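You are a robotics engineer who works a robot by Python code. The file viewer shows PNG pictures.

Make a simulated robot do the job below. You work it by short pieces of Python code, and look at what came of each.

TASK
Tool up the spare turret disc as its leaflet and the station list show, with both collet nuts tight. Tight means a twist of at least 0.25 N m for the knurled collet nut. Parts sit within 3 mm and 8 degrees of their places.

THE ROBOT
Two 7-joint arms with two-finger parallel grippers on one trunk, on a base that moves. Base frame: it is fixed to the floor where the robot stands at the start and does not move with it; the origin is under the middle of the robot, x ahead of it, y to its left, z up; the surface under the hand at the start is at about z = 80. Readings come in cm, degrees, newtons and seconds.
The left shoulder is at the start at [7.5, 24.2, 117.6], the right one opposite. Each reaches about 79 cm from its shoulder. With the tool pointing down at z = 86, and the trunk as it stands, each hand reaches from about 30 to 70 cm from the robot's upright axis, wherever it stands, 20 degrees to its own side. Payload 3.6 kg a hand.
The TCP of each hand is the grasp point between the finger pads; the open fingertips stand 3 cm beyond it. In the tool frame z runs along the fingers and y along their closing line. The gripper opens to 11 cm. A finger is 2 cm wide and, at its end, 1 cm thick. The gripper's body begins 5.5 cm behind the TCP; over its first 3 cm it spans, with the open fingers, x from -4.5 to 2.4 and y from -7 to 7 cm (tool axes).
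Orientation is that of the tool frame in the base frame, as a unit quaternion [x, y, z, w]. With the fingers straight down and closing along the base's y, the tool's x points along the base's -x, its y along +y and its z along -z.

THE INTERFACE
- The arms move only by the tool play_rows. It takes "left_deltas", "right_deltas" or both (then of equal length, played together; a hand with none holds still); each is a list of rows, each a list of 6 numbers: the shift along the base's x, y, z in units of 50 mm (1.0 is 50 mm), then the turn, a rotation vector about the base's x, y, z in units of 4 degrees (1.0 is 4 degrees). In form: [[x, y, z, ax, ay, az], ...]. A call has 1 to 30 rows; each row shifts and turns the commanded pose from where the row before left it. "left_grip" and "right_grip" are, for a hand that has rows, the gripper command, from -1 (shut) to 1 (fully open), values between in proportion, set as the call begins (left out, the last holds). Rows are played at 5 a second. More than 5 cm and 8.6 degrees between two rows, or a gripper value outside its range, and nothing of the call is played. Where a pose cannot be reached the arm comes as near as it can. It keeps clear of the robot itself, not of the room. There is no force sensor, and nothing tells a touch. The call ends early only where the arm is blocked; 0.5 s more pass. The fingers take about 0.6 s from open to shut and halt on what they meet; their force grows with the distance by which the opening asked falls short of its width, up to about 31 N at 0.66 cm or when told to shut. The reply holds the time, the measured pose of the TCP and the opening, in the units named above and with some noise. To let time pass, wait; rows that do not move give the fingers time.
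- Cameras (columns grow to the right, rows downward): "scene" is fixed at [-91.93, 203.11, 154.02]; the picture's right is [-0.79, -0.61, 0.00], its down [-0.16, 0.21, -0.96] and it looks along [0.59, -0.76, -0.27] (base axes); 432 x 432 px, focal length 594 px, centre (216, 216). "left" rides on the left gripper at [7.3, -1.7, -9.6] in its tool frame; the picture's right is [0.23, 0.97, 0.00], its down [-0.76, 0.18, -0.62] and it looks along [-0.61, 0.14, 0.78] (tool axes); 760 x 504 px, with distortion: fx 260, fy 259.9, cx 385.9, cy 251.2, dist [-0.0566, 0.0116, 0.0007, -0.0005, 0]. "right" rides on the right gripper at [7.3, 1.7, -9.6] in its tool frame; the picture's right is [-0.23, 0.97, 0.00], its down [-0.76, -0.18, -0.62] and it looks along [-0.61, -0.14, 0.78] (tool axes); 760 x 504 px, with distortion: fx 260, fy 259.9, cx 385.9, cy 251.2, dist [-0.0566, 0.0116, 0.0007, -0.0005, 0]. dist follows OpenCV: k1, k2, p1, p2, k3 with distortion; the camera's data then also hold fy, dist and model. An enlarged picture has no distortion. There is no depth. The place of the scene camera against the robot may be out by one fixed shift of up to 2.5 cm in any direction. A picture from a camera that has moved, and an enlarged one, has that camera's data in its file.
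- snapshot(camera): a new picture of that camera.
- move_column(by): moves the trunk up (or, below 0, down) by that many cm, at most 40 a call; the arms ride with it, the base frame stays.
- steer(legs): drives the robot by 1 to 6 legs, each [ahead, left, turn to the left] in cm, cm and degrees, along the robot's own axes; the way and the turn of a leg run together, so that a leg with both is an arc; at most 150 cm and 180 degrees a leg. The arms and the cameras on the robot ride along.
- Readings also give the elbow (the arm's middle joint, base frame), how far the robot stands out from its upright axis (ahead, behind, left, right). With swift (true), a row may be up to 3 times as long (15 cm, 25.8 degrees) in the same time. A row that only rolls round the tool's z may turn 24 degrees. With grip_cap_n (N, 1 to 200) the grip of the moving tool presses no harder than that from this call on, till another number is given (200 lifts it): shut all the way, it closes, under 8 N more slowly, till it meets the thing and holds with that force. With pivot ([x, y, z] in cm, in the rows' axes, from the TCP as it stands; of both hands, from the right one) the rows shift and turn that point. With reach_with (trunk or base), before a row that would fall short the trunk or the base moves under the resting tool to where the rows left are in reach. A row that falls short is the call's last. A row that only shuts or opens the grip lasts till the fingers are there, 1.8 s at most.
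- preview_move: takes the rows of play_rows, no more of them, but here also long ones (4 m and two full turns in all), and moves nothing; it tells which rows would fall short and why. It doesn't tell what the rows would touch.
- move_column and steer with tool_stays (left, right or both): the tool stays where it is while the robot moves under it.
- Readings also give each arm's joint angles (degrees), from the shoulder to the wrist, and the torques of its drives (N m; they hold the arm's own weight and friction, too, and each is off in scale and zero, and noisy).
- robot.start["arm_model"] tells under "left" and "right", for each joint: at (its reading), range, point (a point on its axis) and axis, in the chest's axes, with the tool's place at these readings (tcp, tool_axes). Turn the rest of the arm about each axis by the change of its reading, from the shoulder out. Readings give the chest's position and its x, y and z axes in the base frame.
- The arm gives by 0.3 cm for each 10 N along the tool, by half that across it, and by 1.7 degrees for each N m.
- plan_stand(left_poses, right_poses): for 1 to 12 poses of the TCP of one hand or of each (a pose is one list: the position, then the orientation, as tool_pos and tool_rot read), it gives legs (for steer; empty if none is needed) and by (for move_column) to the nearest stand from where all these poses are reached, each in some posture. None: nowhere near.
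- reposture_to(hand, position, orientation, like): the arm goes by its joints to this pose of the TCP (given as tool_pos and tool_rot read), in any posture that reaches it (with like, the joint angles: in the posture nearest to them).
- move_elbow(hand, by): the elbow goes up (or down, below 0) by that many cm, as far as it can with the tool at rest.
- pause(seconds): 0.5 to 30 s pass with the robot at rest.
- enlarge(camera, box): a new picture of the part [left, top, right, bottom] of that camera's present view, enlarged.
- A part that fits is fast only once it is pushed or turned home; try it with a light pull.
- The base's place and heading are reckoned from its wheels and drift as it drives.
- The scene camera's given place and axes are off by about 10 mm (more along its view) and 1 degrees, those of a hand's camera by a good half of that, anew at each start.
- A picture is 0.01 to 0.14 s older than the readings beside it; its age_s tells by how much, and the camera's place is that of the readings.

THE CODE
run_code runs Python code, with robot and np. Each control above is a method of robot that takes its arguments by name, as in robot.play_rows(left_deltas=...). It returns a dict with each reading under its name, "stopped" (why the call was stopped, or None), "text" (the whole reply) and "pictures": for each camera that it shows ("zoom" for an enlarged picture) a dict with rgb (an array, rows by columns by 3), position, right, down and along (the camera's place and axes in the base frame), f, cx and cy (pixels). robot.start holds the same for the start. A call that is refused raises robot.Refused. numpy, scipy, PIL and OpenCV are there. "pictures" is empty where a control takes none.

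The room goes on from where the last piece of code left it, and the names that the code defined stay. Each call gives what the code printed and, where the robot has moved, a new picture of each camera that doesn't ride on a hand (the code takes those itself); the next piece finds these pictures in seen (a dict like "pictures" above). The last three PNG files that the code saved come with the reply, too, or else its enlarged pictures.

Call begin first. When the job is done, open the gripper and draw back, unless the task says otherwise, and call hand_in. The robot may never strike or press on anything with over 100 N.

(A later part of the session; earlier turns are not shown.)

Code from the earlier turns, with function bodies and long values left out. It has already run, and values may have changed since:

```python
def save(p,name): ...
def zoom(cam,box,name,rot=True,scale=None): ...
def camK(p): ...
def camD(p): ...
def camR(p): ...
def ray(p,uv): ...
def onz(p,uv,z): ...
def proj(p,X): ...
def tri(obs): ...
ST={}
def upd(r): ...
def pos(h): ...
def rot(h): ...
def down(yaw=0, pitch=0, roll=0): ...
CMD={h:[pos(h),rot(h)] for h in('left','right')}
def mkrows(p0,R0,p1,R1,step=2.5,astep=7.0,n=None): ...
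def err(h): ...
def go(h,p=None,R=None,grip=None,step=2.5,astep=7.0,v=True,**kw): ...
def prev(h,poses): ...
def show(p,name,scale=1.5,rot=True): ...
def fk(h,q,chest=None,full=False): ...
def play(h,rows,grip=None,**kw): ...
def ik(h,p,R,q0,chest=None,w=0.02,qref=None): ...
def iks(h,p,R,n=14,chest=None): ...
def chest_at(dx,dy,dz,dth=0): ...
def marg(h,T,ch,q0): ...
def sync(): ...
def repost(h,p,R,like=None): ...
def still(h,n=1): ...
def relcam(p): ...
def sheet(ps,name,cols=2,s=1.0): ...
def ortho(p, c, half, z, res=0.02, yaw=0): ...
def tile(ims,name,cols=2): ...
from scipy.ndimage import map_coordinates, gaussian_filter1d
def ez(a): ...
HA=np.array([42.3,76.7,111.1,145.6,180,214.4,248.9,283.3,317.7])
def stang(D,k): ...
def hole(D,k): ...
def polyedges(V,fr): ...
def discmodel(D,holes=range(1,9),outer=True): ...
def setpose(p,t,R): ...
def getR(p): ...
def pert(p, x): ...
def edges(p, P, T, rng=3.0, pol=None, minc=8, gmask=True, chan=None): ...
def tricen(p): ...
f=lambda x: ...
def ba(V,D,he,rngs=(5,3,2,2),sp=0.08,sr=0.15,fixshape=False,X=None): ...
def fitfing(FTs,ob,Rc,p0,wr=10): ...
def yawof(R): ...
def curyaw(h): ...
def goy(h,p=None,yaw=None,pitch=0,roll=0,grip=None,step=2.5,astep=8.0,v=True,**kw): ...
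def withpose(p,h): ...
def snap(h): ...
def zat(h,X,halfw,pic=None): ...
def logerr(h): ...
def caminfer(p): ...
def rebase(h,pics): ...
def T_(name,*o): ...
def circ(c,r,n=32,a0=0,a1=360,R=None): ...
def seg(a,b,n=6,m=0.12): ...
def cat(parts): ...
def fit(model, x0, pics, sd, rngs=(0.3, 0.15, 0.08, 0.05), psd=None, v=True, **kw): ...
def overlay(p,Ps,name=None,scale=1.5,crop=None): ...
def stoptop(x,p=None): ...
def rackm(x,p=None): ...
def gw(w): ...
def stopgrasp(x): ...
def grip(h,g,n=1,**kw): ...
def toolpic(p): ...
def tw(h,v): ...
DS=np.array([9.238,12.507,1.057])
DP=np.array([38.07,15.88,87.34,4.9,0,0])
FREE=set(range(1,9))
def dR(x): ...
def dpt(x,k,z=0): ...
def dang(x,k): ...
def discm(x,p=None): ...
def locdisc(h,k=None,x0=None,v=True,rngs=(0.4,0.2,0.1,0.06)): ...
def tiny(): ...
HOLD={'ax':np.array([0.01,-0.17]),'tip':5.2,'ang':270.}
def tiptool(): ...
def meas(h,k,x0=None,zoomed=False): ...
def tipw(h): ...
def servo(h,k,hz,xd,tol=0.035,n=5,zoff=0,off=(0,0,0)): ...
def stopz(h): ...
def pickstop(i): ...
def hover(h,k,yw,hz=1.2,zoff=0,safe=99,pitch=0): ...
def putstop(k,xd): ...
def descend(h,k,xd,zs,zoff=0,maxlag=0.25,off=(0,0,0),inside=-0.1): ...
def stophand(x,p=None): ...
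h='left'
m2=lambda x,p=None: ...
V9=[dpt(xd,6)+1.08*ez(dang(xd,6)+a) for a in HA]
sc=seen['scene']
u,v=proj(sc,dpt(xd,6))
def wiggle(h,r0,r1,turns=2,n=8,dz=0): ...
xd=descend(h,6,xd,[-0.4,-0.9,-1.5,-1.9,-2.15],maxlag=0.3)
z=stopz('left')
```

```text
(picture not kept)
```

```python
grip('left',gw(4.2),n=2); goy('left',CMD['left'][0]*[1,1,0]+[0,0,99]); FREE.discard(6)
goy(h,[43,33,100],-110,grip=gw(5)); play(h,[[0]*6]); C1=zat(h,[46.06,35.25,85],70)
goy(h,[45,35.5,96],-20); play(h,[[0]*6]); C2=zat(h,[46.06,35.25,85],70)
goy(h,[46,35.3,92.5],-20); play(h,[[0]*6]); C3=zat(h,[46.06,35.25,85],90)
sheet([C1,C2,C3],'a.png')
```

```text
grip 4.16 err [ 0.04 -0.12 -0.06]
left at [43.91 22.8  98.96] yaw -220.5 err [ 0.07 -0.05 -0.04] [-0.04 -0.11  0.1 ] w 4.16 q [  67   38  -58   93  114 -130 -127] t 134.1
left at [ 43.02  32.93 100.06] yaw -110.0 err [ 0.02 -0.07  0.06] [0.19 0.13 0.21] w 4.96 q [  74   54  -68   93  117 -117  -34] t 137.2
left at [45.18 35.5  96.04] yaw -20.0 err [0.18 0.   0.04] [ 0.09 -0.13  0.42] w 4.96 q [  76   53  -76   83  112 -105   43] t 140.5
left at [46.12 35.28 92.64] yaw -20.0 err [ 0.12 -0.02  0.14] [ 0.09 -0.13  0.3 ] w 4.96 q [  73   50  -76   78  107 -100   39] t 141.6
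at 142 s; pictures: scene, a.png
```

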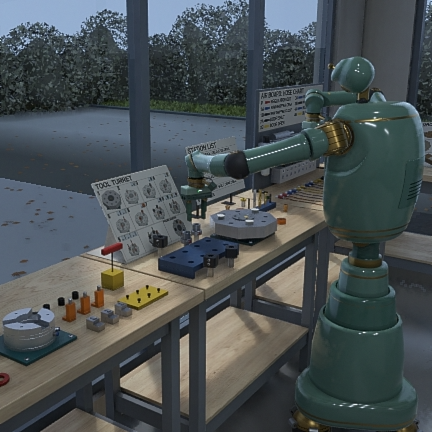

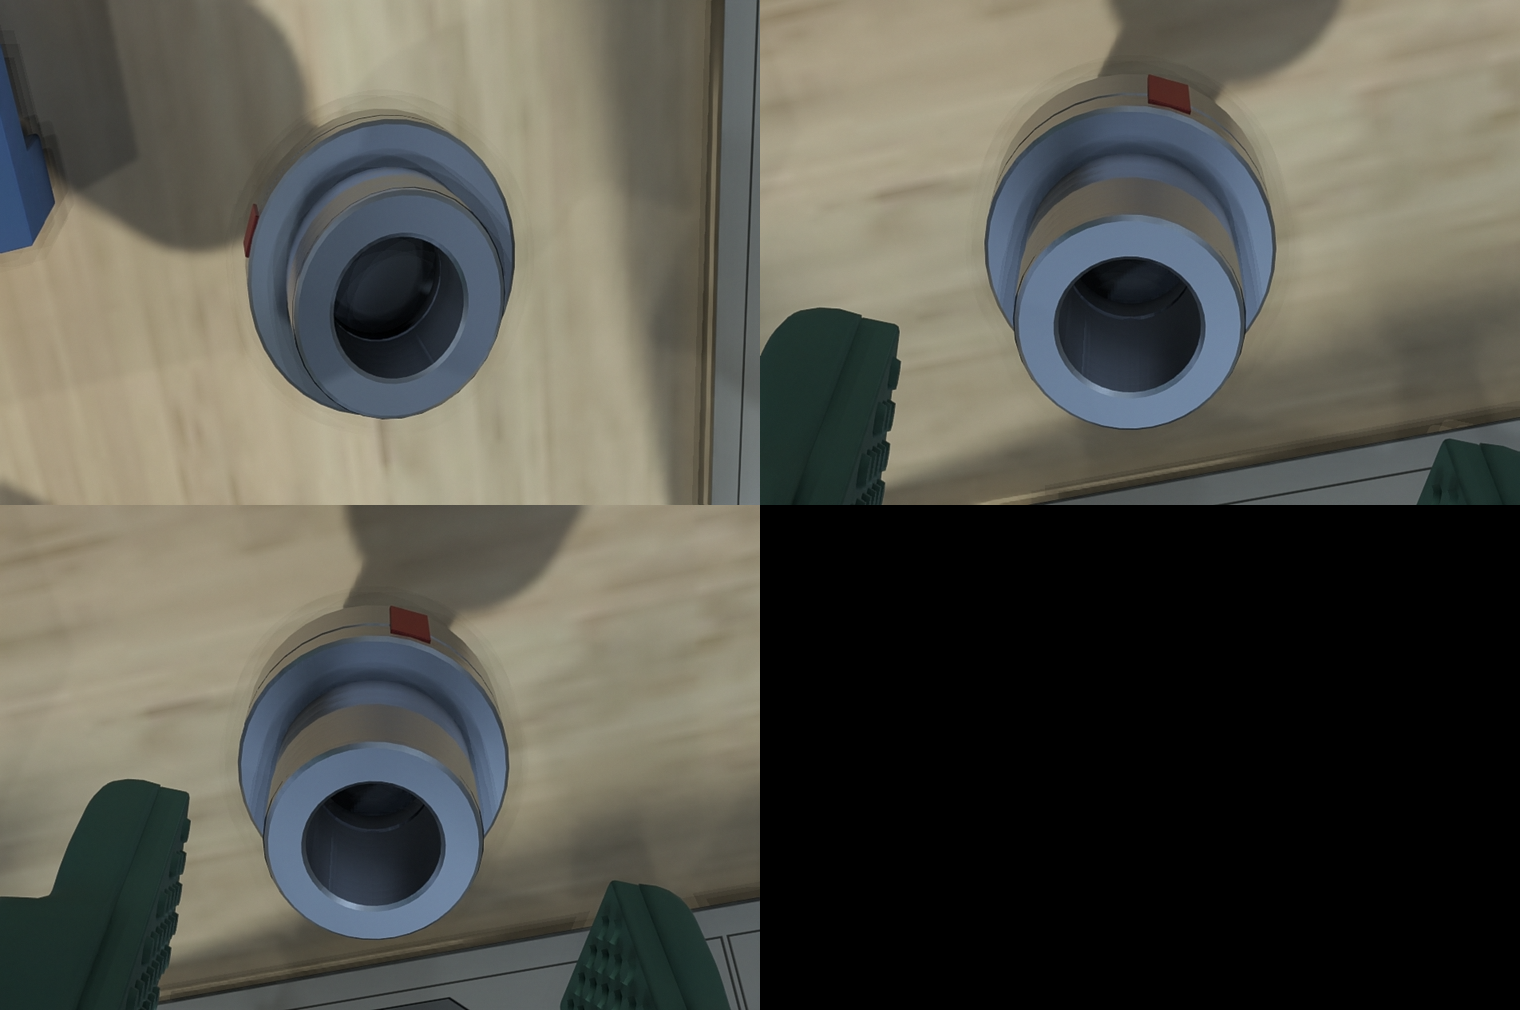

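```python
def camaz(p,c): d=np.array(p['position'])-c; return np.degrees(np.arctan2(d[1],d[0]))
def chuckm(x,p):
    # x,y,ztop,Rnose,Rbore,Rfl,hnose,hfl
    c=np.array(x[:3]); a=camaz(p,c)
    return cat([circ(c-[0,0,0.07],x[3],14,a+125,a+235),circ(c,x[4],12,a-70,a+70)+(-1,),
                circ(c-[0,0,x[6]+0.07],x[5],5,a+88,a+112),circ(c-[0,0,x[6]+0.07],x[5],5,a-112,a-88),
                circ(c-[0,0,x[6]+x[7]-0.07],x[5],12,a-55,a+55)])
xc=fit(chuckm,[46.0,35.2,87.6,1.5,0.97,2.05,2.57,1.4],[C1,C2,C3],[1,1,1,.2,.2,.2,.3,.3],psd=(0.08,0.15),rngs=(0.3,0.15,0.08,0.04,0.03)); print(fit.X)
CC=[pert(p,x) for p,x in zip([C1,C2,C3],fit.X)]
def markang(p,c,R=2.08,z0=-2.7,z1=-3.8,a0=None,Rr=None):
    a0=camaz(p,c) if a0 is None else a0; A=np.arange(a0-60,a0+60,0.2); out=[]
    img=np.asarray(p['rgb']).astype(np.float32); red=(img[...,0]-img[...,1])/(img.sum(2)+20)
    for zz in np.linspace(z0,z1,7)[1:-1]:
        P=np.c_[R*np.cos(np.radians(A)),R*np.sin(np.radians(A)),0*A+zz]
        if Rr is not None: P=Rr.apply(P)
        uv=proj(p,P+c); v=map_coordinates(red,[uv[:,1],uv[:,0]],order=1); m=v>0.6*v.max()
        if v.max()>0.12: out.append(((A[m].min()+A[m].max())/2,A[m].max()-A[m].min()))
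    return np.array(out)
for p in CC[1:]: print(markang(p,xc[:3],xc[5]+0.04).T)
tile([overlay(p,[chuckm(xc,p)[0]],scale=1) for p in CC],'a.png')
```

```text
fit [45.919 35.179 87.98   1.452  0.967  2.052  2.321  1.627] sd [0.079 0.054 0.193 0.017 0.012 0.023 0.038 0.045] rms 0.74 n [(40, 48), (47, 48), (47, 48)]
[[-0.05   0.113 -0.049  0.296 -0.21  -0.137]
 [ 0.044  0.042  0.116 -0.085  0.109  0.059]
 [ 0.016 -0.07   0.003 -0.055  0.112  0.08 ]]
[[158.041 158.041 158.041 158.041 158.141]
 [ 15.8    15.8    15.8    15.8    15.6  ]]
[[157.893 157.993 158.093 157.993 158.093]
 [ 15.6    15.8    15.6    15.8    15.6  ]]
at 142 s; pictures: a.png
```

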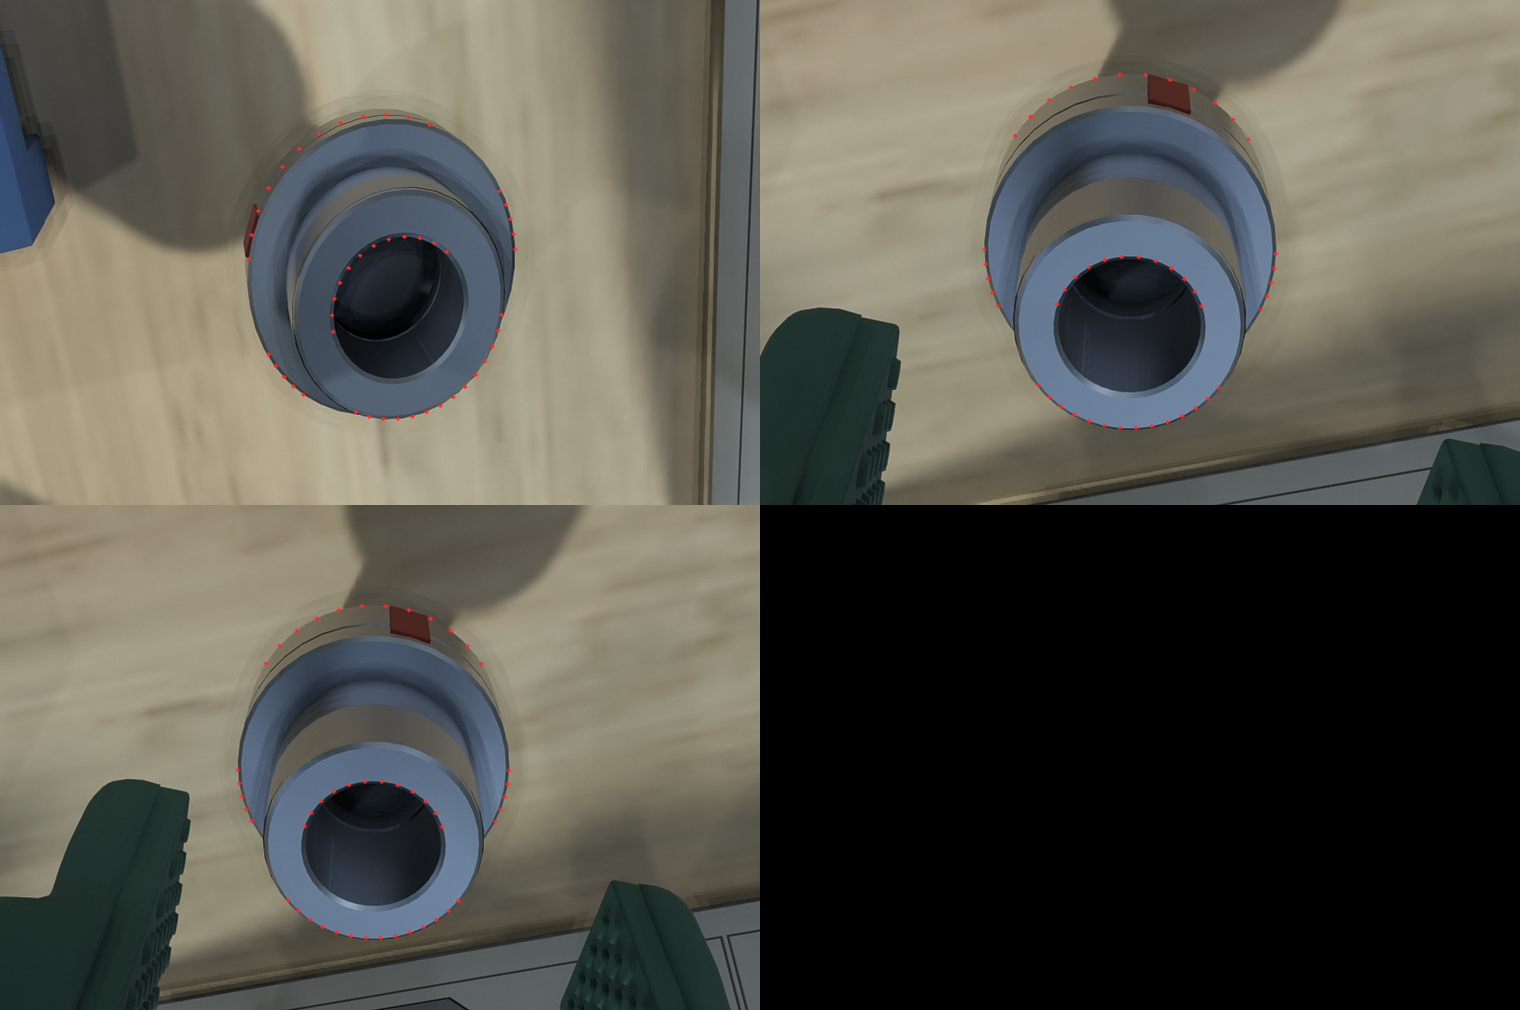

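```python
xc=fit(chuckm,xc,[C3],[1,1,0,0,0,0,0,0],v=False); CP=[C3]
goy(h,[xc[0],xc[1],90.5],-22,grip=gw(5.6),step=1); play(h,[[0]*6]); CP.append(zat(h,xc[:3]-[0,0,2],100))
xc=fit(chuckm,xc,CP[-1:],[1,1,0.3,0,0,0,0,0])
goy(h,[xc[0],xc[1],88.3],step=1); play(h,[[0]*6]); CP.append(zat(h,xc[:3]-[0,0,2],110))
xc=fit(chuckm,xc,CP[-1:],[1,1,0.3,0,0,0,0,0])
xc2=fit(chuckm,xc,CP+[C2,C1],[1,1,1,.2,.2,.2,.3,.3],psd=(0.08,0.1),rngs=(0.3,0.15,0.08,0.04,0.03))
overlay(CP[-1],[chuckm(xc,CP[-1])[0]],'a.png',1)
sc=seen['scene']; u,v=proj(sc,[46,35.2,85]); zoom('scene',[int(u)-20,int(v)-24,int(u)+20,int(v)+16],'b.png',rot=False,scale=1.5);
```

```text
left at [46.25 35.17 90.51] yaw -22.0 err [0.28 0.05 0.01] [0.25 0.07 0.32] w 5.55 q [ 71  48 -76  76 105 -98  35] t 143.0
fit [45.734 35.107 87.944  1.452  0.967  2.052  2.321  1.627] sd [0.005 0.002 0.009] rms 0.63 n [(47, 48)]
left at [45.93 35.15 88.3 ] yaw -22.0 err [0.2  0.04 0.  ] [0.25 0.07 0.32] w 5.55 q [ 68  48 -76  75 102 -94  34] t 144.2
fit [45.886 35.108 87.963  1.452  0.967  2.052  2.321  1.627] sd [0.006 0.003 0.01 ] rms 1.04 n [(43, 48)]
fit [45.938 35.125 87.837  1.465  0.981  2.075  2.369  1.635] sd [0.06  0.039 0.113 0.012 0.008 0.016 0.025 0.031] rms 0.63 n [(47, 48), (47, 48), (44, 48), (47, 48), (35, 48)]
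at 144 s; pictures: scene, a.png, b.png
```

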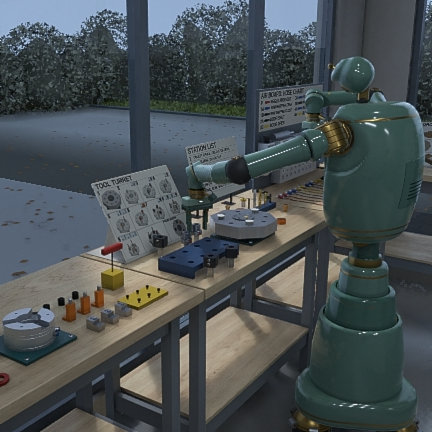

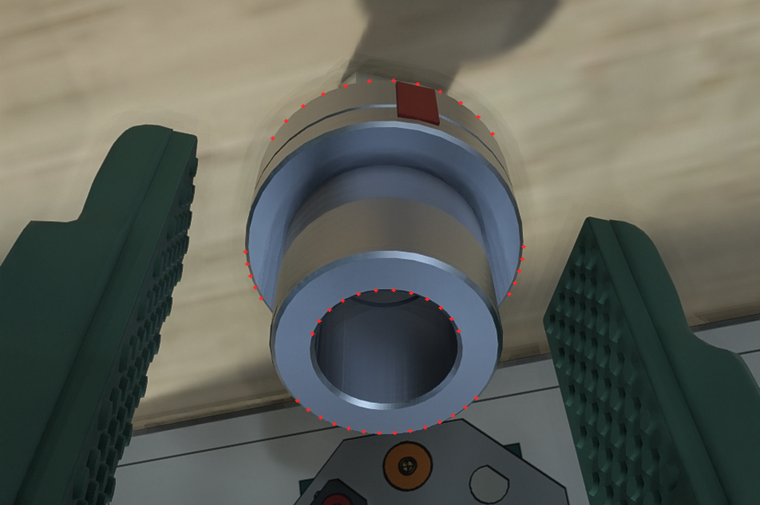

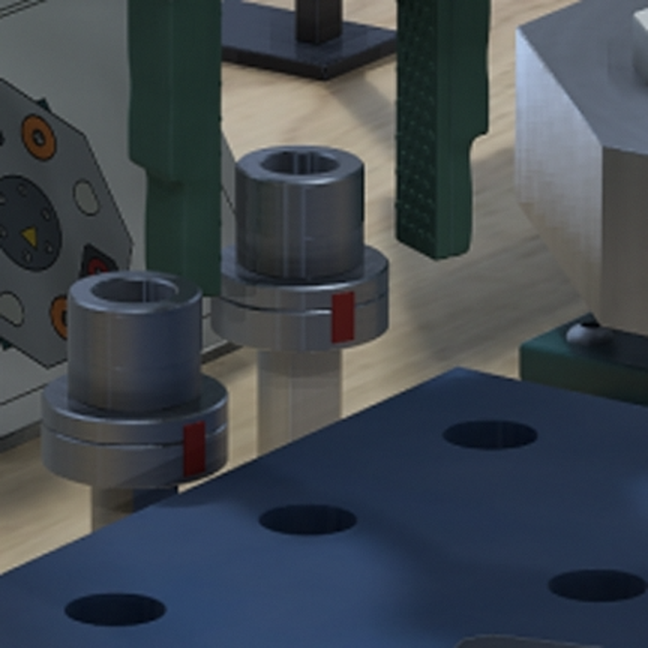

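```python
xc2=fit(chuckm,np.r_[xc2[:5],2.1,xc2[6:]],CP+[C2,C1],[1,1,1,.2,.2,0,.3,.3],psd=(0.08,0.1),rngs=(0.2,0.08,0.04,0.03))
CH=xc2[3:].copy()
def fitchuck(h,c,rngs=(0.3,0.15,0.06,0.04),sdz=0.3):
    z=zat(h,np.array(c)-[0,0,2],120); x=fit(chuckm,np.r_[c,CH],[z],[1,1,sdz,0,0,0,0,0],rngs=rngs,v=False); fitchuck.z=z
    print(' chuck',x[:3],'rel',CMD[h][1].inv().apply(x[:3]-CMD[h][0]),'n',fit.obs[0][2].sum()); return x[:3]
c=fitchuck(h,xc2[:3])
for i in range(4):
    goy(h,c+[0,0,-0.8],step=1,v=False); c=fitchuck(h,c)
    if np.linalg.norm(c[:2]-CMD[h][0][:2])<0.06: break
assert np.linalg.norm(c[:2]-CMD[h][0][:2])<0.12
z0=fitchuck.z
grip(h,gw(4.6),n=2); grip(h,-1,grip_cap_n=7); grip(h,-1,n=2,grip_cap_n=200)
c=fitchuck(h,c)
goy(h,CMD[h][0]+[0,0,3],step=1,v=False); goy(h,CMD[h][0]*[1,1,0]+[0,0,96]); c=fitchuck(h,tw(h,[0,0,-0.8])); z=fitchuck.z
print(markang(z,c,2.14).T,curyaw(h)+180)
overlay(z,[chuckm(np.r_[c,CH],z)[0]],'a.png',1.5)
sc=seen['scene']; u,v=proj(sc,CMD[h][0]-[0,0,3]); zoom('scene',[int(u)-20,int(v)-24,int(u)+20,int(v)+16],'b.png',rot=False,scale=1.5);
```

```text
fit [46.031 35.117 87.668  1.495  0.994  2.1    2.376  1.697] sd [0.038 0.037 0.041 0.005 0.003 0.013 0.029] rms 0.59 n [(47, 48), (47, 48), (45, 48), (47, 48), (41, 48)]
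 chuck [46.069 35.081 87.722] rel [-0.321  0.102  0.578] n 41
 chuck [45.946 35.159 87.737] rel [ 0.143  0.026 -0.815] n 45
 chuck [45.894 35.084 87.806] rel [ 0.02  -0.088 -0.869] n 43
 chuck [45.955 35.131 87.82 ] rel [-0.039  0.066 -0.814] n 45
 chuck [46.046 35.082 87.804] rel [-0.103 -0.011 -0.784] n 43
grip 4.56 err [ 0.27  0.1  -0.06]
grip 4.18 err [ 0.26  0.13 -0.09]
grip 4.18 err [ 0.28  0.13 -0.09]
 chuck [46.019 35.12  87.778] rel [-0.064  0.014 -0.759] n 41
left at [45.89 35.13 96.17] yaw -22.0 err [-0.06 -0.    0.17] [0.02 0.11 0.32] w 4.18 q [  76   51  -75   82  112 -106   41] t 150.7
 chuck [46.016 35.127 96.757] rel [-0.058  0.02  -0.757] n 38
[[158.476 158.576 158.576 158.576 158.676]
 [ 15.8    15.6    15.6    15.6    15.4  ]] 158.0
at 151 s; pictures: scene, a.png, b.png
```

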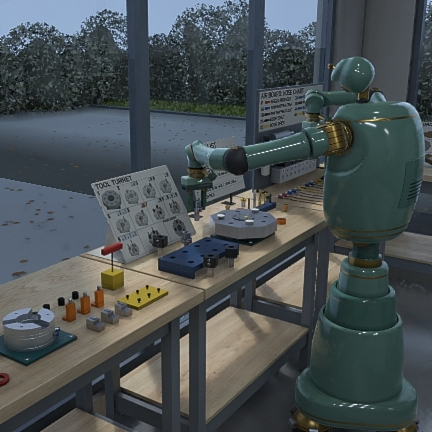

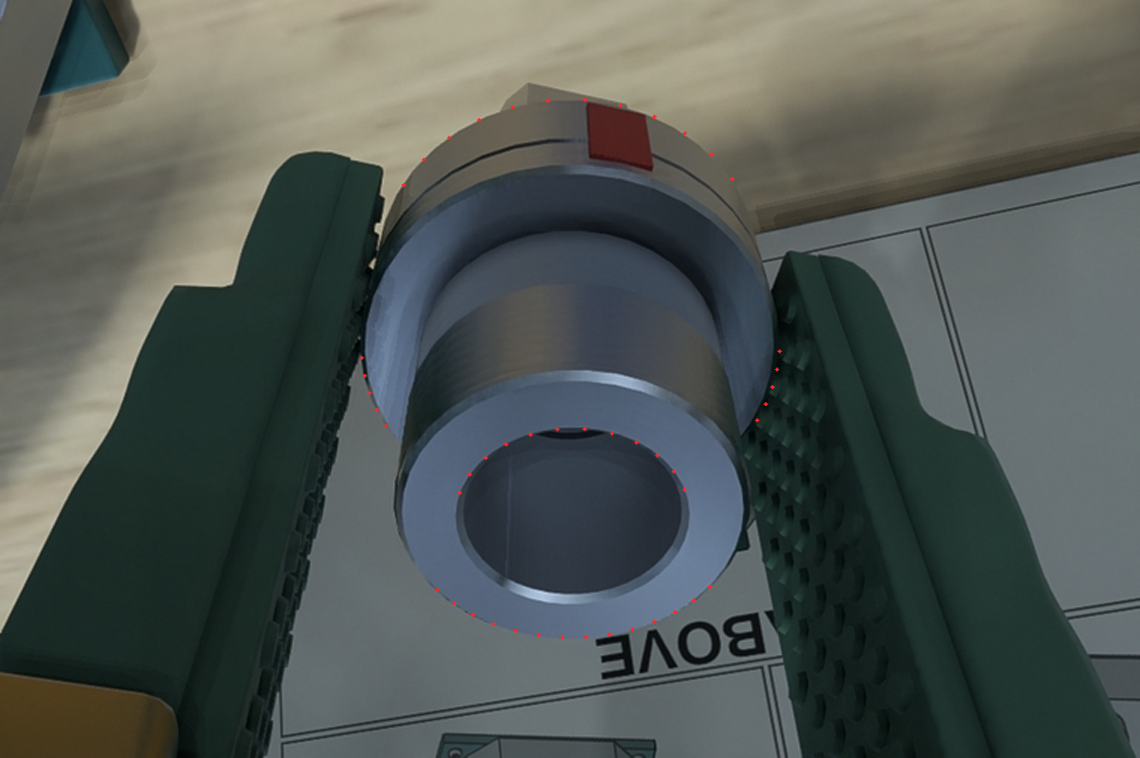

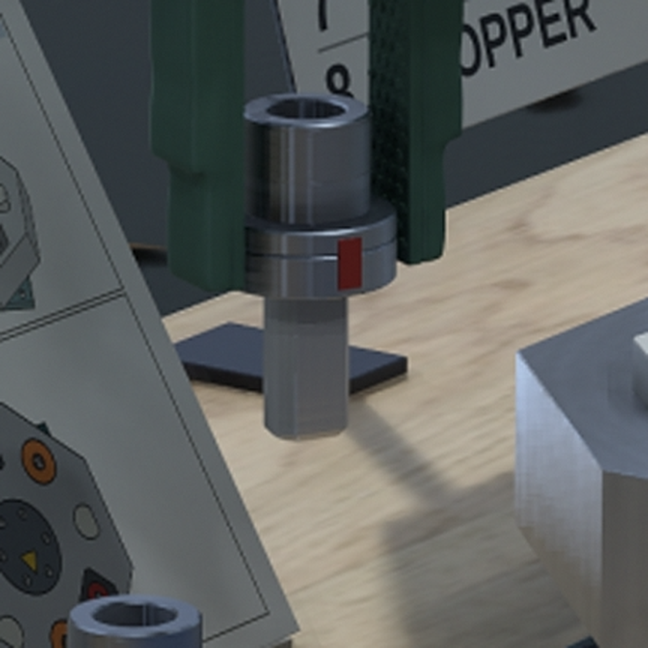

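```python
rel=CMD[h][1].inv().apply(c-CMD[h][0])
zt_=toolpic(z); d=ray(zt_,np.array([528,83])/1.5)[0]; o=zt_['position']
for L in(7.6,7.8,8.0): print(L,o+d*(rel[2]+L-o[2])/d[2]-rel)
HOLD.update(ax=rel[:2],tip=rel[2]+7.9,ang=180.5)
xd=hover(h,1,dang(DP,1)-180.5,safe=99)
z=zat(h,tipw(h),70)
def holepoly(xd,k): return np.array(polyedges([dpt(xd,k)+1.07*ez(dang(xd,k)+a) for a in HA],(0,.25,.5,.75))[0])
overlay(z,[holepoly(xd,1),circ(tipw(h),1.0,40)[0]],'a.png',1)
```

```text
7.6 [ 0.729 -0.685  7.6  ]
7.8 [ 0.652 -0.672  7.8  ]
8.0 [ 0.575 -0.659  8.   ]
left at [28.96 15.32 98.81] yaw 4.4 err [ 0.15  0.25 -0.19] [-0.    0.11  0.07] w 4.18 q [  86   43  -91  127  113 -107  122] t 154.8
fit [37.919 15.818 87.412  4.73  -0.254  0.07 ] sd [0.002 0.003 0.011 0.027 0.069 0.067] rms 0.92 n [(68, 162), (49, 162)]
hole-tip [-0.153 -0.034 -1.113]
at 156 s; pictures: scene, b.png, a.png
```

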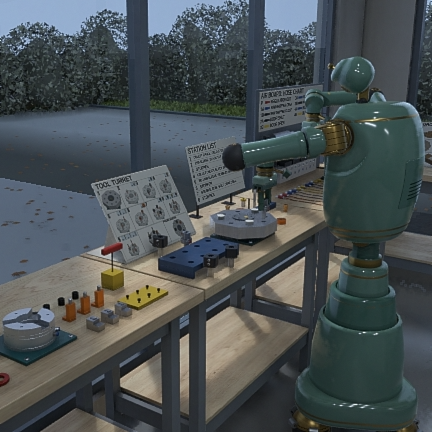

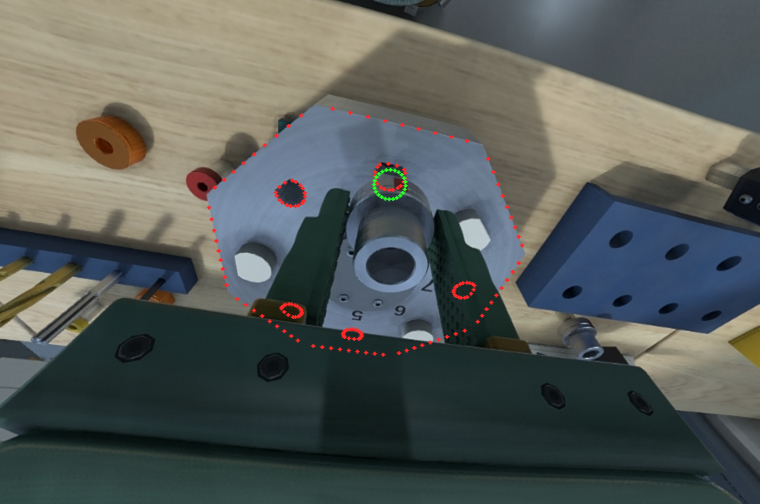

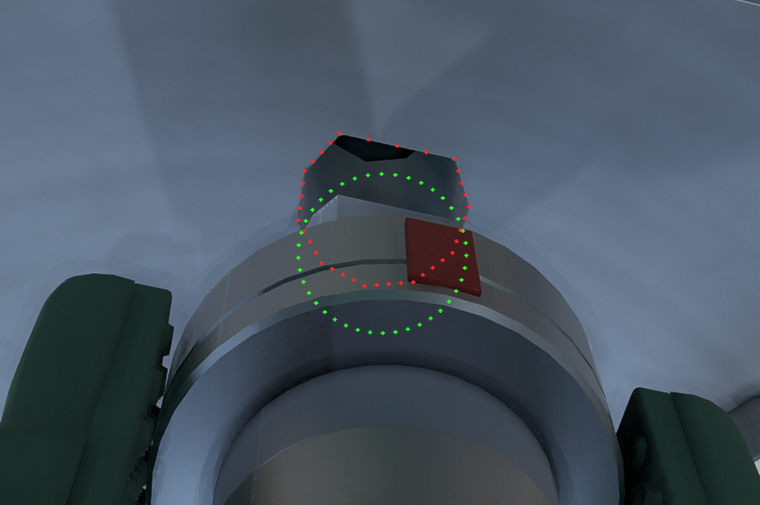

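```python
def meas(h,k,x0=None,zoomed=True):
    x,pics=locdisc(h,k if zoomed else None,x0,v=False,rngs=(0.35,0.15,0.08))
    meas.pics=pics; return x
xd=servo(h,1,0.3,xd,tol=0.05,n=3)
xd=descend(h,1,xd,[0.05,-0.15,-0.35,-0.55,-0.8],maxlag=0.2,inside=-0.4)
z=zat(h,tipw(h),63); overlay(z,[holepoly(xd,1)],'a.png',1)
```

```text
servo left over [ 0.072 -0.078 -0.077] yaw -0.2 tilt [-0.23  0.07]
  servo left over [-0.032 -0.01  -0.018] yaw -0.18 tilt [-0.18  0.03]
  cmd 0.05 tip-hole [-0.04  0.01  0.05] lag 0.00 read err [0.07 0.08 0.03] w 4.18
  cmd -0.15 tip-hole [-0.06  0.03 -0.23] lag -0.08 read err [0.21 0.08 0.03] w 4.18
  cmd -0.35 tip-hole [-0.02  0.03 -0.42] lag -0.07 read err [0.11 0.22 0.02] w 4.18
  cmd -0.55 tip-hole [-0.01  0.03 -0.57] lag -0.02 read err [ 0.08  0.28 -0.06] w 4.18
  cmd -0.80 tip-hole [-0.01  0.03 -0.72] lag 0.08 read err [0.02 0.1  0.11] w 4.18
at 161 s; pictures: scene, a.png
```

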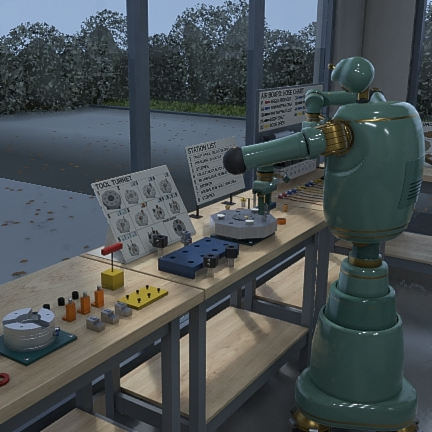

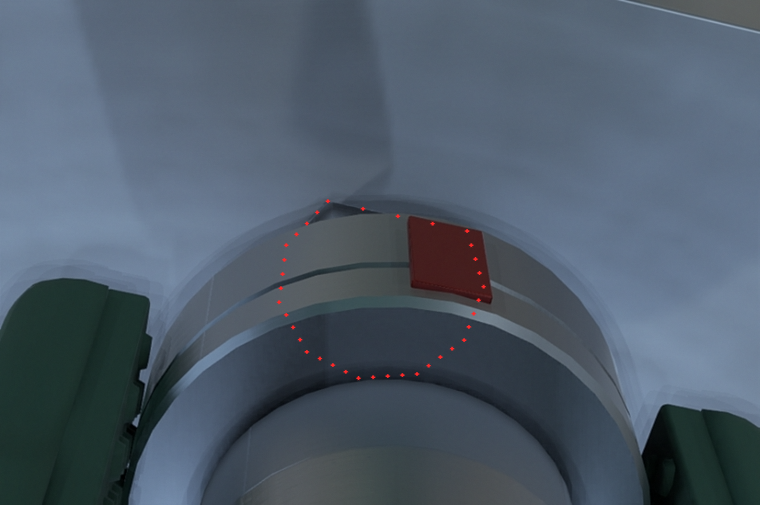

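```python
xd=descend(h,1,xd,[-1.2,-1.8,-2.4,-3.0,-3.5,-3.8,-4.0,-4.15],maxlag=0.25)
c=fitchuck(h,tw(h,[0,0,-0.76])); print('top above disc',c[2]-dpt(xd,1)[2])
sc=seen['scene']; u,v=proj(sc,dpt(DP,1,2)); zoom('scene',[int(u)-20,int(v)-22,int(u)+20,int(v)+18],'b.png',rot=False,scale=1.2);
```

```text
cmd -1.20 tip-hole [ 0.08  0.03 -1.17] lag 0.03 read err [0.22 0.17 0.27] w 4.18
  cmd -1.80 tip-hole [ 0.07  0.03 -1.76] lag 0.04 read err [0.13 0.16 0.05] w 4.18
  cmd -2.40 tip-hole [ 0.06  0.03 -2.24] lag 0.16 read err [0.18 0.18 0.25] w 4.18
  cmd -3.00 tip-hole [ 0.02  0.02 -3.14] lag -0.14 read err [ 0.21  0.1  -0.13] w 4.18
  cmd -3.50 tip-hole [ 0.01 -0.01 -3.73] lag -0.23 read err [0.12 0.12 0.01] w 4.18
  cmd -3.80 tip-hole [ 0.01 -0.01 -3.84] lag -0.04 read err [0.13 0.21 0.02] w 4.18
  cmd -4.00 tip-hole [ 0.   -0.02 -3.85] lag 0.15 read err [0.12 0.21 0.21] w 4.18
  cmd -4.15 tip-hole [-0.01 -0.01 -3.84] lag 0.31 read err [0.12 0.21 0.36] w 4.18
  held up
 chuck [28.852 14.936 91.009] rel [-0.068  0.015 -0.763] n 39
top above disc 4.06412352436638
at 166 s; pictures: scene, b.png
```

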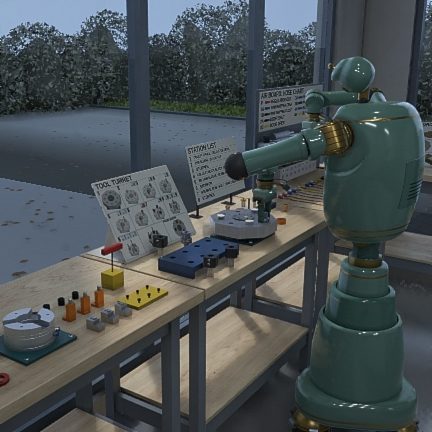

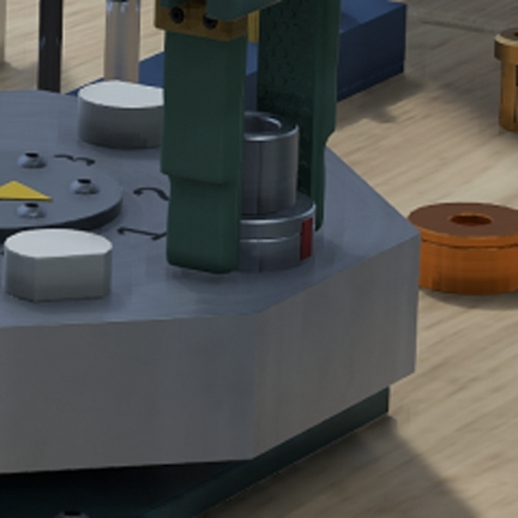

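```python
goy(h,CMD[h][0]+[0,0,0.25],v=False); grip(h,gw(5.4),n=2); goy(h,CMD[h][0]*[1,1,0]+[0,0,99],step=2); FREE.discard(1)
STOPS=[3,6,8]
def discm(x,p=None):
    P,T,I=discmodel(np.r_[0,0,0,0,DS],sorted(FREE)); pol=np.where(I>0,-1,0)
    for k in STOPS:
        a=180+45*(k-1); p_,t_,o_=stoptop(np.r_[DS[0]*ez(a)+[0,0,1.385],a,1.582,1.2]); P=np.vstack([P,p_[::2]]); T=np.vstack([T,t_[::2]]); pol=np.r_[pol,o_[::2]]
    R=dR(x); return R.apply(P)+x[:3],R.apply(T),pol
c=np.array([42.8,45.0,87.75])
goy(h,[c[0],c[1],99],-15,grip=gw(5.6)); goy(h,[c[0],c[1],92.5],v=False); play(h,[[0]*6])
c=fitchuck(h,c,rngs=(0.45,0.25,0.1,0.04)); m=markang(fitchuck.z,c,2.14); print(m.T); ma=np.median(m[:,0])
goy(h,[c[0],c[1],89.5],ma-180,step=1.5); c=fitchuck(h,c)
overlay(fitchuck.z,[chuckm(np.r_[c,CH],fitchuck.z)[0]],'a.png',1)
```

```text
grip 5.38 err [ 0.16  0.01 -0.04]
left at [29.09 15.08 99.07] yaw 4.4 err [0.3  0.16 0.07] [-0.    0.    0.07] w 5.39 q [  86   43  -91  127  114 -107  122] t 168.4
left at [42.96 45.26 98.78] yaw -15.0 err [ 0.16  0.26 -0.22] [ 0.    0.   -0.06] w 5.56 q [  79   63  -76   81  116 -106   35] t 171.7
 chuck [42.761 44.776 87.729] rel [-0.02  -0.226  4.771] n 46
[[169.521 169.521 169.521 169.621 169.621]
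 [ 15.     15.4    15.4    15.2    15.2  ]]
left at [42.68 44.93 89.32] yaw -10.5 err [-0.08  0.15 -0.18] [0.12 0.1  0.04] w 5.56 q [ 68  60 -76  75 106 -91  32] t 173.9
 chuck [42.833 44.877 87.793] rel [-0.053  0.112  1.707] n 45
at 174 s; pictures: scene, a.png
```

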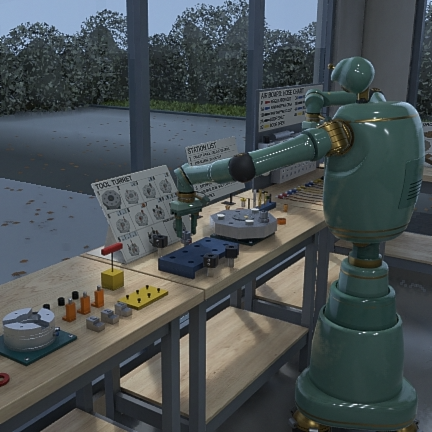

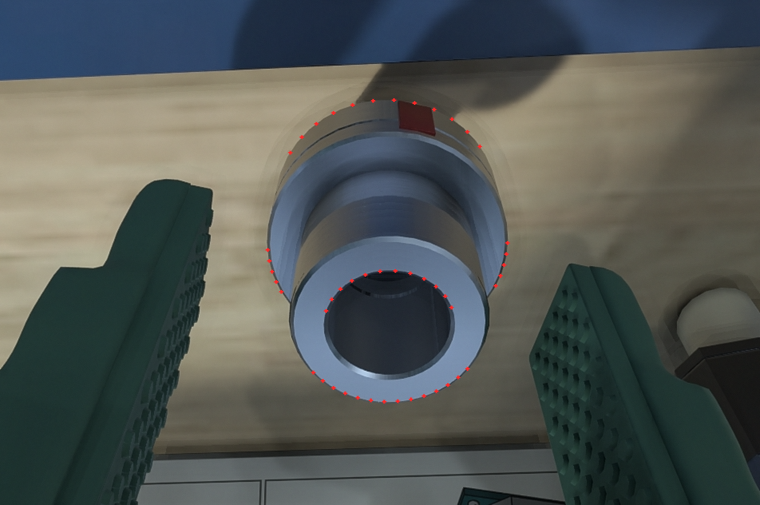

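```python
for i in range(4):
    goy(h,c+[0,0,-0.8],step=1,v=False); c=fitchuck(h,c)
    if np.linalg.norm(c[:2]-CMD[h][0][:2])<0.08: break
assert np.linalg.norm(c[:2]-CMD[h][0][:2])<0.15
grip(h,gw(4.6),n=2); grip(h,-1,grip_cap_n=7); grip(h,-1,n=2,grip_cap_n=200)
goy(h,CMD[h][0]+[0,0,3],step=1,v=False); goy(h,CMD[h][0]*[1,1,0]+[0,0,101]); c=fitchuck(h,tw(h,[0,0,-0.8])); z=fitchuck.z
m=markang(z,c,2.14); ma=np.median(m[:,0])-curyaw(h); print(ma)
rel=CMD[h][1].inv().apply(c-CMD[h][0]); HOLD.update(ax=rel[:2],tip=rel[2]+7.9,ang=ma)
xd=hover(h,4,dang(DP,4)-ma-360,safe=101)
z=zat(h,tipw(h),70); overlay(z,[holepoly(xd,4),circ(tipw(h),1.0,40)[0]],'a.png',1)
```

```text
chuck [42.664 44.951 87.943] rel [ 0.18   0.042 -0.95 ] n 45
 chuck [42.691 44.884 87.822] rel [-0.039 -0.06  -0.679] n 43
grip 4.57 err [ 0.21  0.12 -0.12]
grip 4.2 err [ 0.17  0.12 -0.07]
grip 4.18 err [ 0.17  0.12 -0.08]
left at [ 42.7   45.13 101.21] yaw -10.5 err [0.04 0.18 0.21] [-0.21  0.25  0.04] w 4.18 q [  80   64  -74   83  119 -111   43] t 180.1
 chuck [ 42.691  44.958 101.683] rel [-0.025  0.012 -0.683] n 40
-179.8202079819056
STOPPED None
time_s: 184.4
left_tool_pos: [44.79, 16.16, 101.04]
left_tool_rot: [0.839, -0.544, 0.001, 0.003]
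left_width: 4.18
left_joint angles: [126.1, 15.2, -146.3, 88.9, 146.2, -58.7, 172.9]
left_joint torques: [14.11, 0.25, 5.75, -3.15, 0.25, 0.02, 0.08]
left_elbow: [26.01, 31.08, 136.84]
left hand out of reach, approached as far as the arm can: row 16 (row 16: joint 3, 7 at its end (1 is at the shoulder); short by 0.5 cm and 2.0 degrees)
right_tool_pos: [31.73, -25.23, 112.2]
right_tool_rot: [-0.002, 1.0, 0.001, 0.003]
right_width: 10.98
right_joint angles: [122.2, 58.6, -105.9, 122.9, -109.4, 107.0, -151.9]
right_joint torques: [10.13, -2.39, 6.69, -0.94, 0.05, -0.18, -0.06]
right_elbow: [15.51, -49.25, 131.44]
left joints allow a turn about the tool's z of: [360.0, 0.0]
trunk travel left (down, up): [-35.3, 41.0]
robot x, y, heading: [-7.15, 0.14, -0.1]
stands out: [59.0, 30.4, 38.0, 56.2]
chest position: [-3.3, -0.1, 123.95]
chest axes: [[0.9945, -0.0004, -0.1048], [0.0004, 1.0, 0.0001], [0.1048, -0.0001, 0.9945]]
Traceback (most recent call last):
  File "code46", line 10, in <module>
    xd=hover(h,4,dang(DP,4)-ma-360,safe=101)
  File "code30", line 23, in hover
    goy(h,[P[0],P[1],max(safe,P[2])],yw,pitch=pitch)
    ~~~^^^^^^^^^^^^^^^^^^^^^^^^^^^^^^^^^^^^^^^^^^^^^
  File "code20", line 20, in goy
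    YAW[h]=y0+(ST[h+'_joint angles'][6]-j7)*J7S[h]; curyaw(h); print(r['text']); raise RuntimeError('move ended short')
                                                                                 ^^^^^^^^^^^^^^^^^^^^^^^^^^^^^^^^^^^^^^
RuntimeError: move ended short
at 184 s; pictures: scene, 430_zoom.png, 433_zoom.png, 440_zoom.png
```

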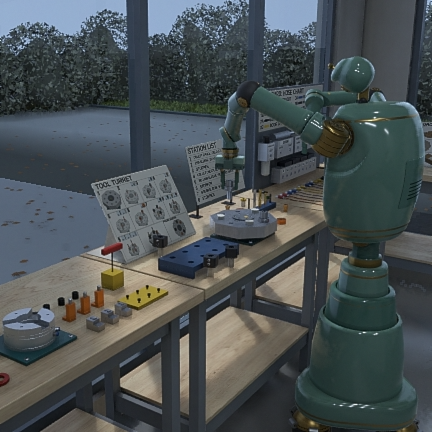

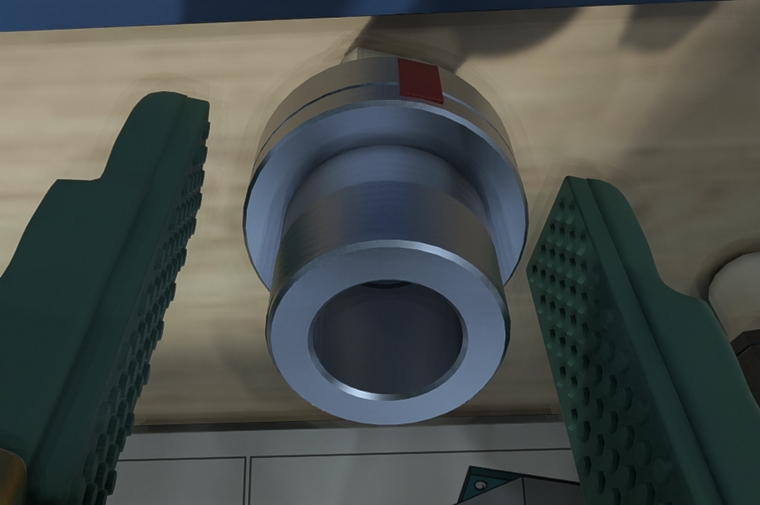

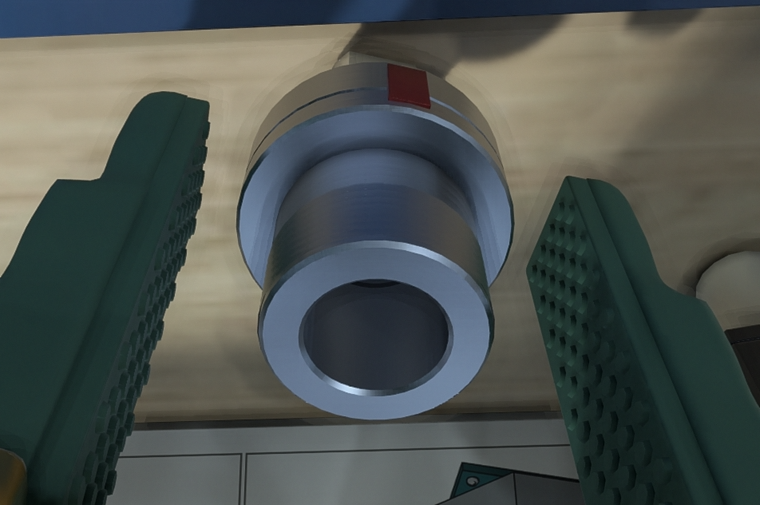

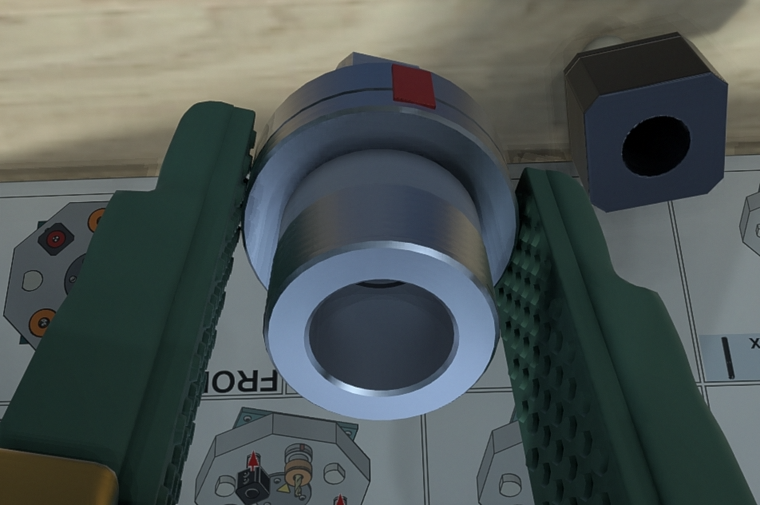

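```python
print(curyaw(h)); HOLD['ang']=180.2
def wrapto(a,c): return (a-c+180)%360-180+c
PS=[]
for y in(0,-110,-220.3):
    goy(h,[44,14,101.5],y); play(h,[[0]*6]); PS.append(snap(h))
rebase(h,PS)
xd=hover(h,4,-220.3,safe=101)
c=fitchuck(h,tw(h,[0,0,-0.7])); print(np.median(markang(fitchuck.z,c,2.14)[:,0])-curyaw(h))
z=zat(h,tipw(h),70); overlay(z,[holepoly(xd,4),circ(tipw(h),1.0,40)[0]],'a.png',1)
```

```text
114.08142142378063
left at [ 44.11  14.08 101.35] yaw 0.0 err [ 0.11  0.08 -0.15] [-0.    0.23  0.11] w 4.18 q [ 107   27 -114   89  126  -86   83] t 187.9
left at [ 44.21  14.11 101.52] yaw -110.0 err [0.21 0.11 0.02] [ 0.19  0.13 -0.2 ] w 4.18 q [  94   30  -94   89  120 -103  -19] t 191.5
left at [ 44.2   14.13 101.57] yaw -220.3 err [0.2  0.13 0.07] [-0.22  0.08 -0.05] w 4.18 q [  82   29  -77   89  118 -118 -123] t 195.3
rebase [ 0.122  0.107 -0.033 -0.061  0.097 -0.053] sd [0.067 0.053 0.072 0.108 0.097 0.111]
left at [ 45.51  10.04 100.86] yaw -220.3 err [ 0.35  0.12 -0.14] [ 0.32 -0.12 -0.56] w 4.18 q [  83   22  -78   82  116 -117 -123] t 197.2
fit [37.881 15.731 87.513  5.16  -0.087 -0.238] sd [0.003 0.002 0.009 0.025 0.042 0.082] rms 1.01 n [(94, 204), (57, 204)]
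hole-tip [-0.163 -0.117 -0.988]
 chuck [45.143  9.92  96.442] rel [-0.014  0.015 -0.685] n 33
180.3255309577869
at 199 s; pictures: scene, b.png, a.png
```

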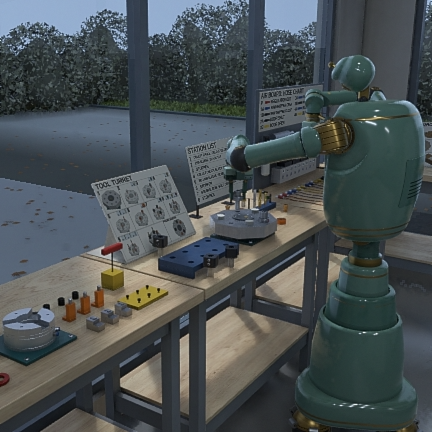

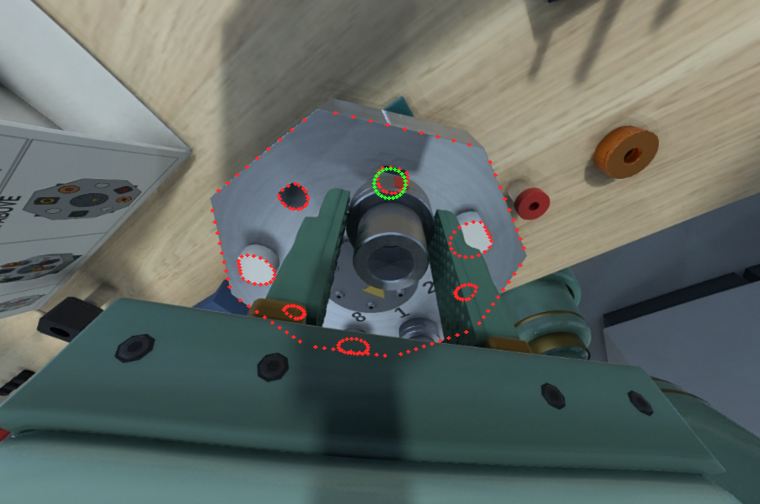

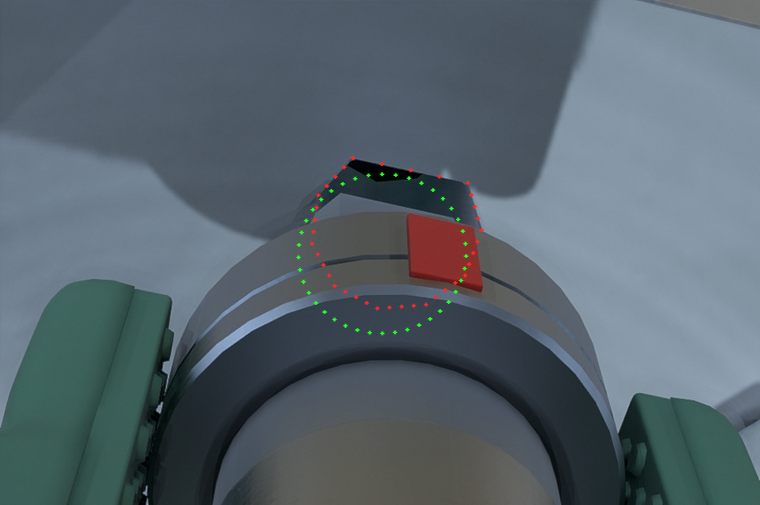

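```python
def insert(h,k,xd,depth,zoff=0,entry=0.45,off=(0,0,0),step=0.6,push=0.3,tol=0.05):
    xd=servo(h,k,0.3,xd,tol=tol,n=3,zoff=zoff,off=off); zfree=dpt(xd,k,zoff)[2]
    def st():
        nonlocal xd
        xd=meas(h,k,xd); e=tipw(h)-dpt(xd,k,zoff)-off; lag=e[2]-(tipw(h)[2]-zfree)
        print('  tip-hole',np.round(e,2),'lag %.2f'%lag,'read err',np.round(err(h)[0],2),'w',ST[h+'_width']); return e,lag
    e=tipw(h)-dpt(xd,k,zoff)-off; hz=0.25; wig=0
    while e[2]>-entry:
        d=np.r_[-0.8*np.clip(e[:2],-.1,.1)*(e[2]>-entry+0.3),0]; hz-=0.2; d[2]=zfree+hz-tipw(h)[2]
        go(h,CMD[h][0]+d,step=0.5,v=False); e,lag=st()
        while lag>0.17 and e[2]>-entry:
            if wig>=3: print('  NOT IN'); insert.ok=False; return xd
            wiggle(h,0.03+0.03*wig,0.09+0.03*wig); wig+=1; print('  wiggled'); e,lag=st()
    while hz>-depth-push+1e-6:
        hz=max(hz-step,-depth-push) if hz<=-depth+0.25 else max(hz-step,-depth+0.2)
        go(h,CMD[h][0]*[1,1,0]+[0,0,CMD[h][0][2]+zfree+hz-tipw(h)[2]],step=0.5,v=False); e,lag=st()
        if lag>0.4: break
    insert.ok=e[2]<-depth+0.12; insert.lag=lag; print('seated' if insert.ok else 'NOT SEATED',e[2]); return xd
HOLD['ax']=np.array([-0.045,0.04]); HOLD['ang']=180.3
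goy(h,yaw=wrapto(dang(xd,4)-180.3,-220),v=False); xd=meas(h,4,xd)
xd=insert(h,4,xd,3.83)
c=fitchuck(h,tw(h,[0,0,-0.7])); print('top above disc',c[2]-dpt(xd,4)[2]); tiny()
```

```text
servo left over [-0.067  0.076 -0.081] yaw 0.22 tilt [-0.17 -0.27]
  servo left over [ 0.011  0.004 -0.004] yaw -0.28 tilt [-0.11 -0.27]
  tip-hole [ 0.03 -0.    0.12] lag 0.07 read err [ 0.21 -0.02  0.13] w 4.18
  tip-hole [ 0.02  0.06 -0.17] lag -0.02 read err [ 0.25 -0.05 -0.05] w 4.18
  tip-hole [-0.03  0.   -0.41] lag -0.06 read err [ 0.1  -0.21 -0.03] w 4.18
  tip-hole [-0.03  0.   -0.58] lag -0.03 read err [ 0.11 -0.03 -0.18] w 4.18
  tip-hole [-0.04  0.01 -1.24] lag -0.09 read err [ 0.15 -0.09 -0.1 ] w 4.18
  tip-hole [-0.04  0.02 -1.85] lag -0.10 read err [ 0.15 -0.19 -0.02] w 4.18
  tip-hole [-0.02  0.   -2.38] lag -0.03 read err [ 0.07 -0.13 -0.16] w 4.18
  tip-hole [-0.05  0.   -3.  ] lag -0.05 read err [ 0.04 -0.17 -0.09] w 4.18
  tip-hole [-0.04  0.04 -3.59] lag -0.04 read err [-0.03 -0.15  0.08] w 4.18
  tip-hole [-0.04  0.04 -3.6 ] lag 0.03 read err [-0.04 -0.15  0.16] w 4.18
  tip-hole [-0.03  0.04 -3.87] lag 0.26 read err [ 0.05 -0.14  0.26] w 4.18
seated -3.872716465695845
 chuck [44.943 10.02  91.116] rel [-0.092  0.021 -0.619] n 29
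top above disc 3.9635844340918283
at 207 s; pictures: scene, t.png
```

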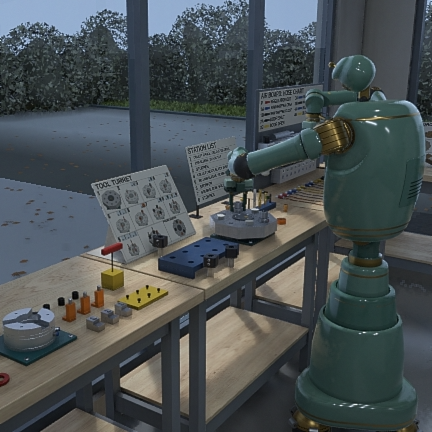

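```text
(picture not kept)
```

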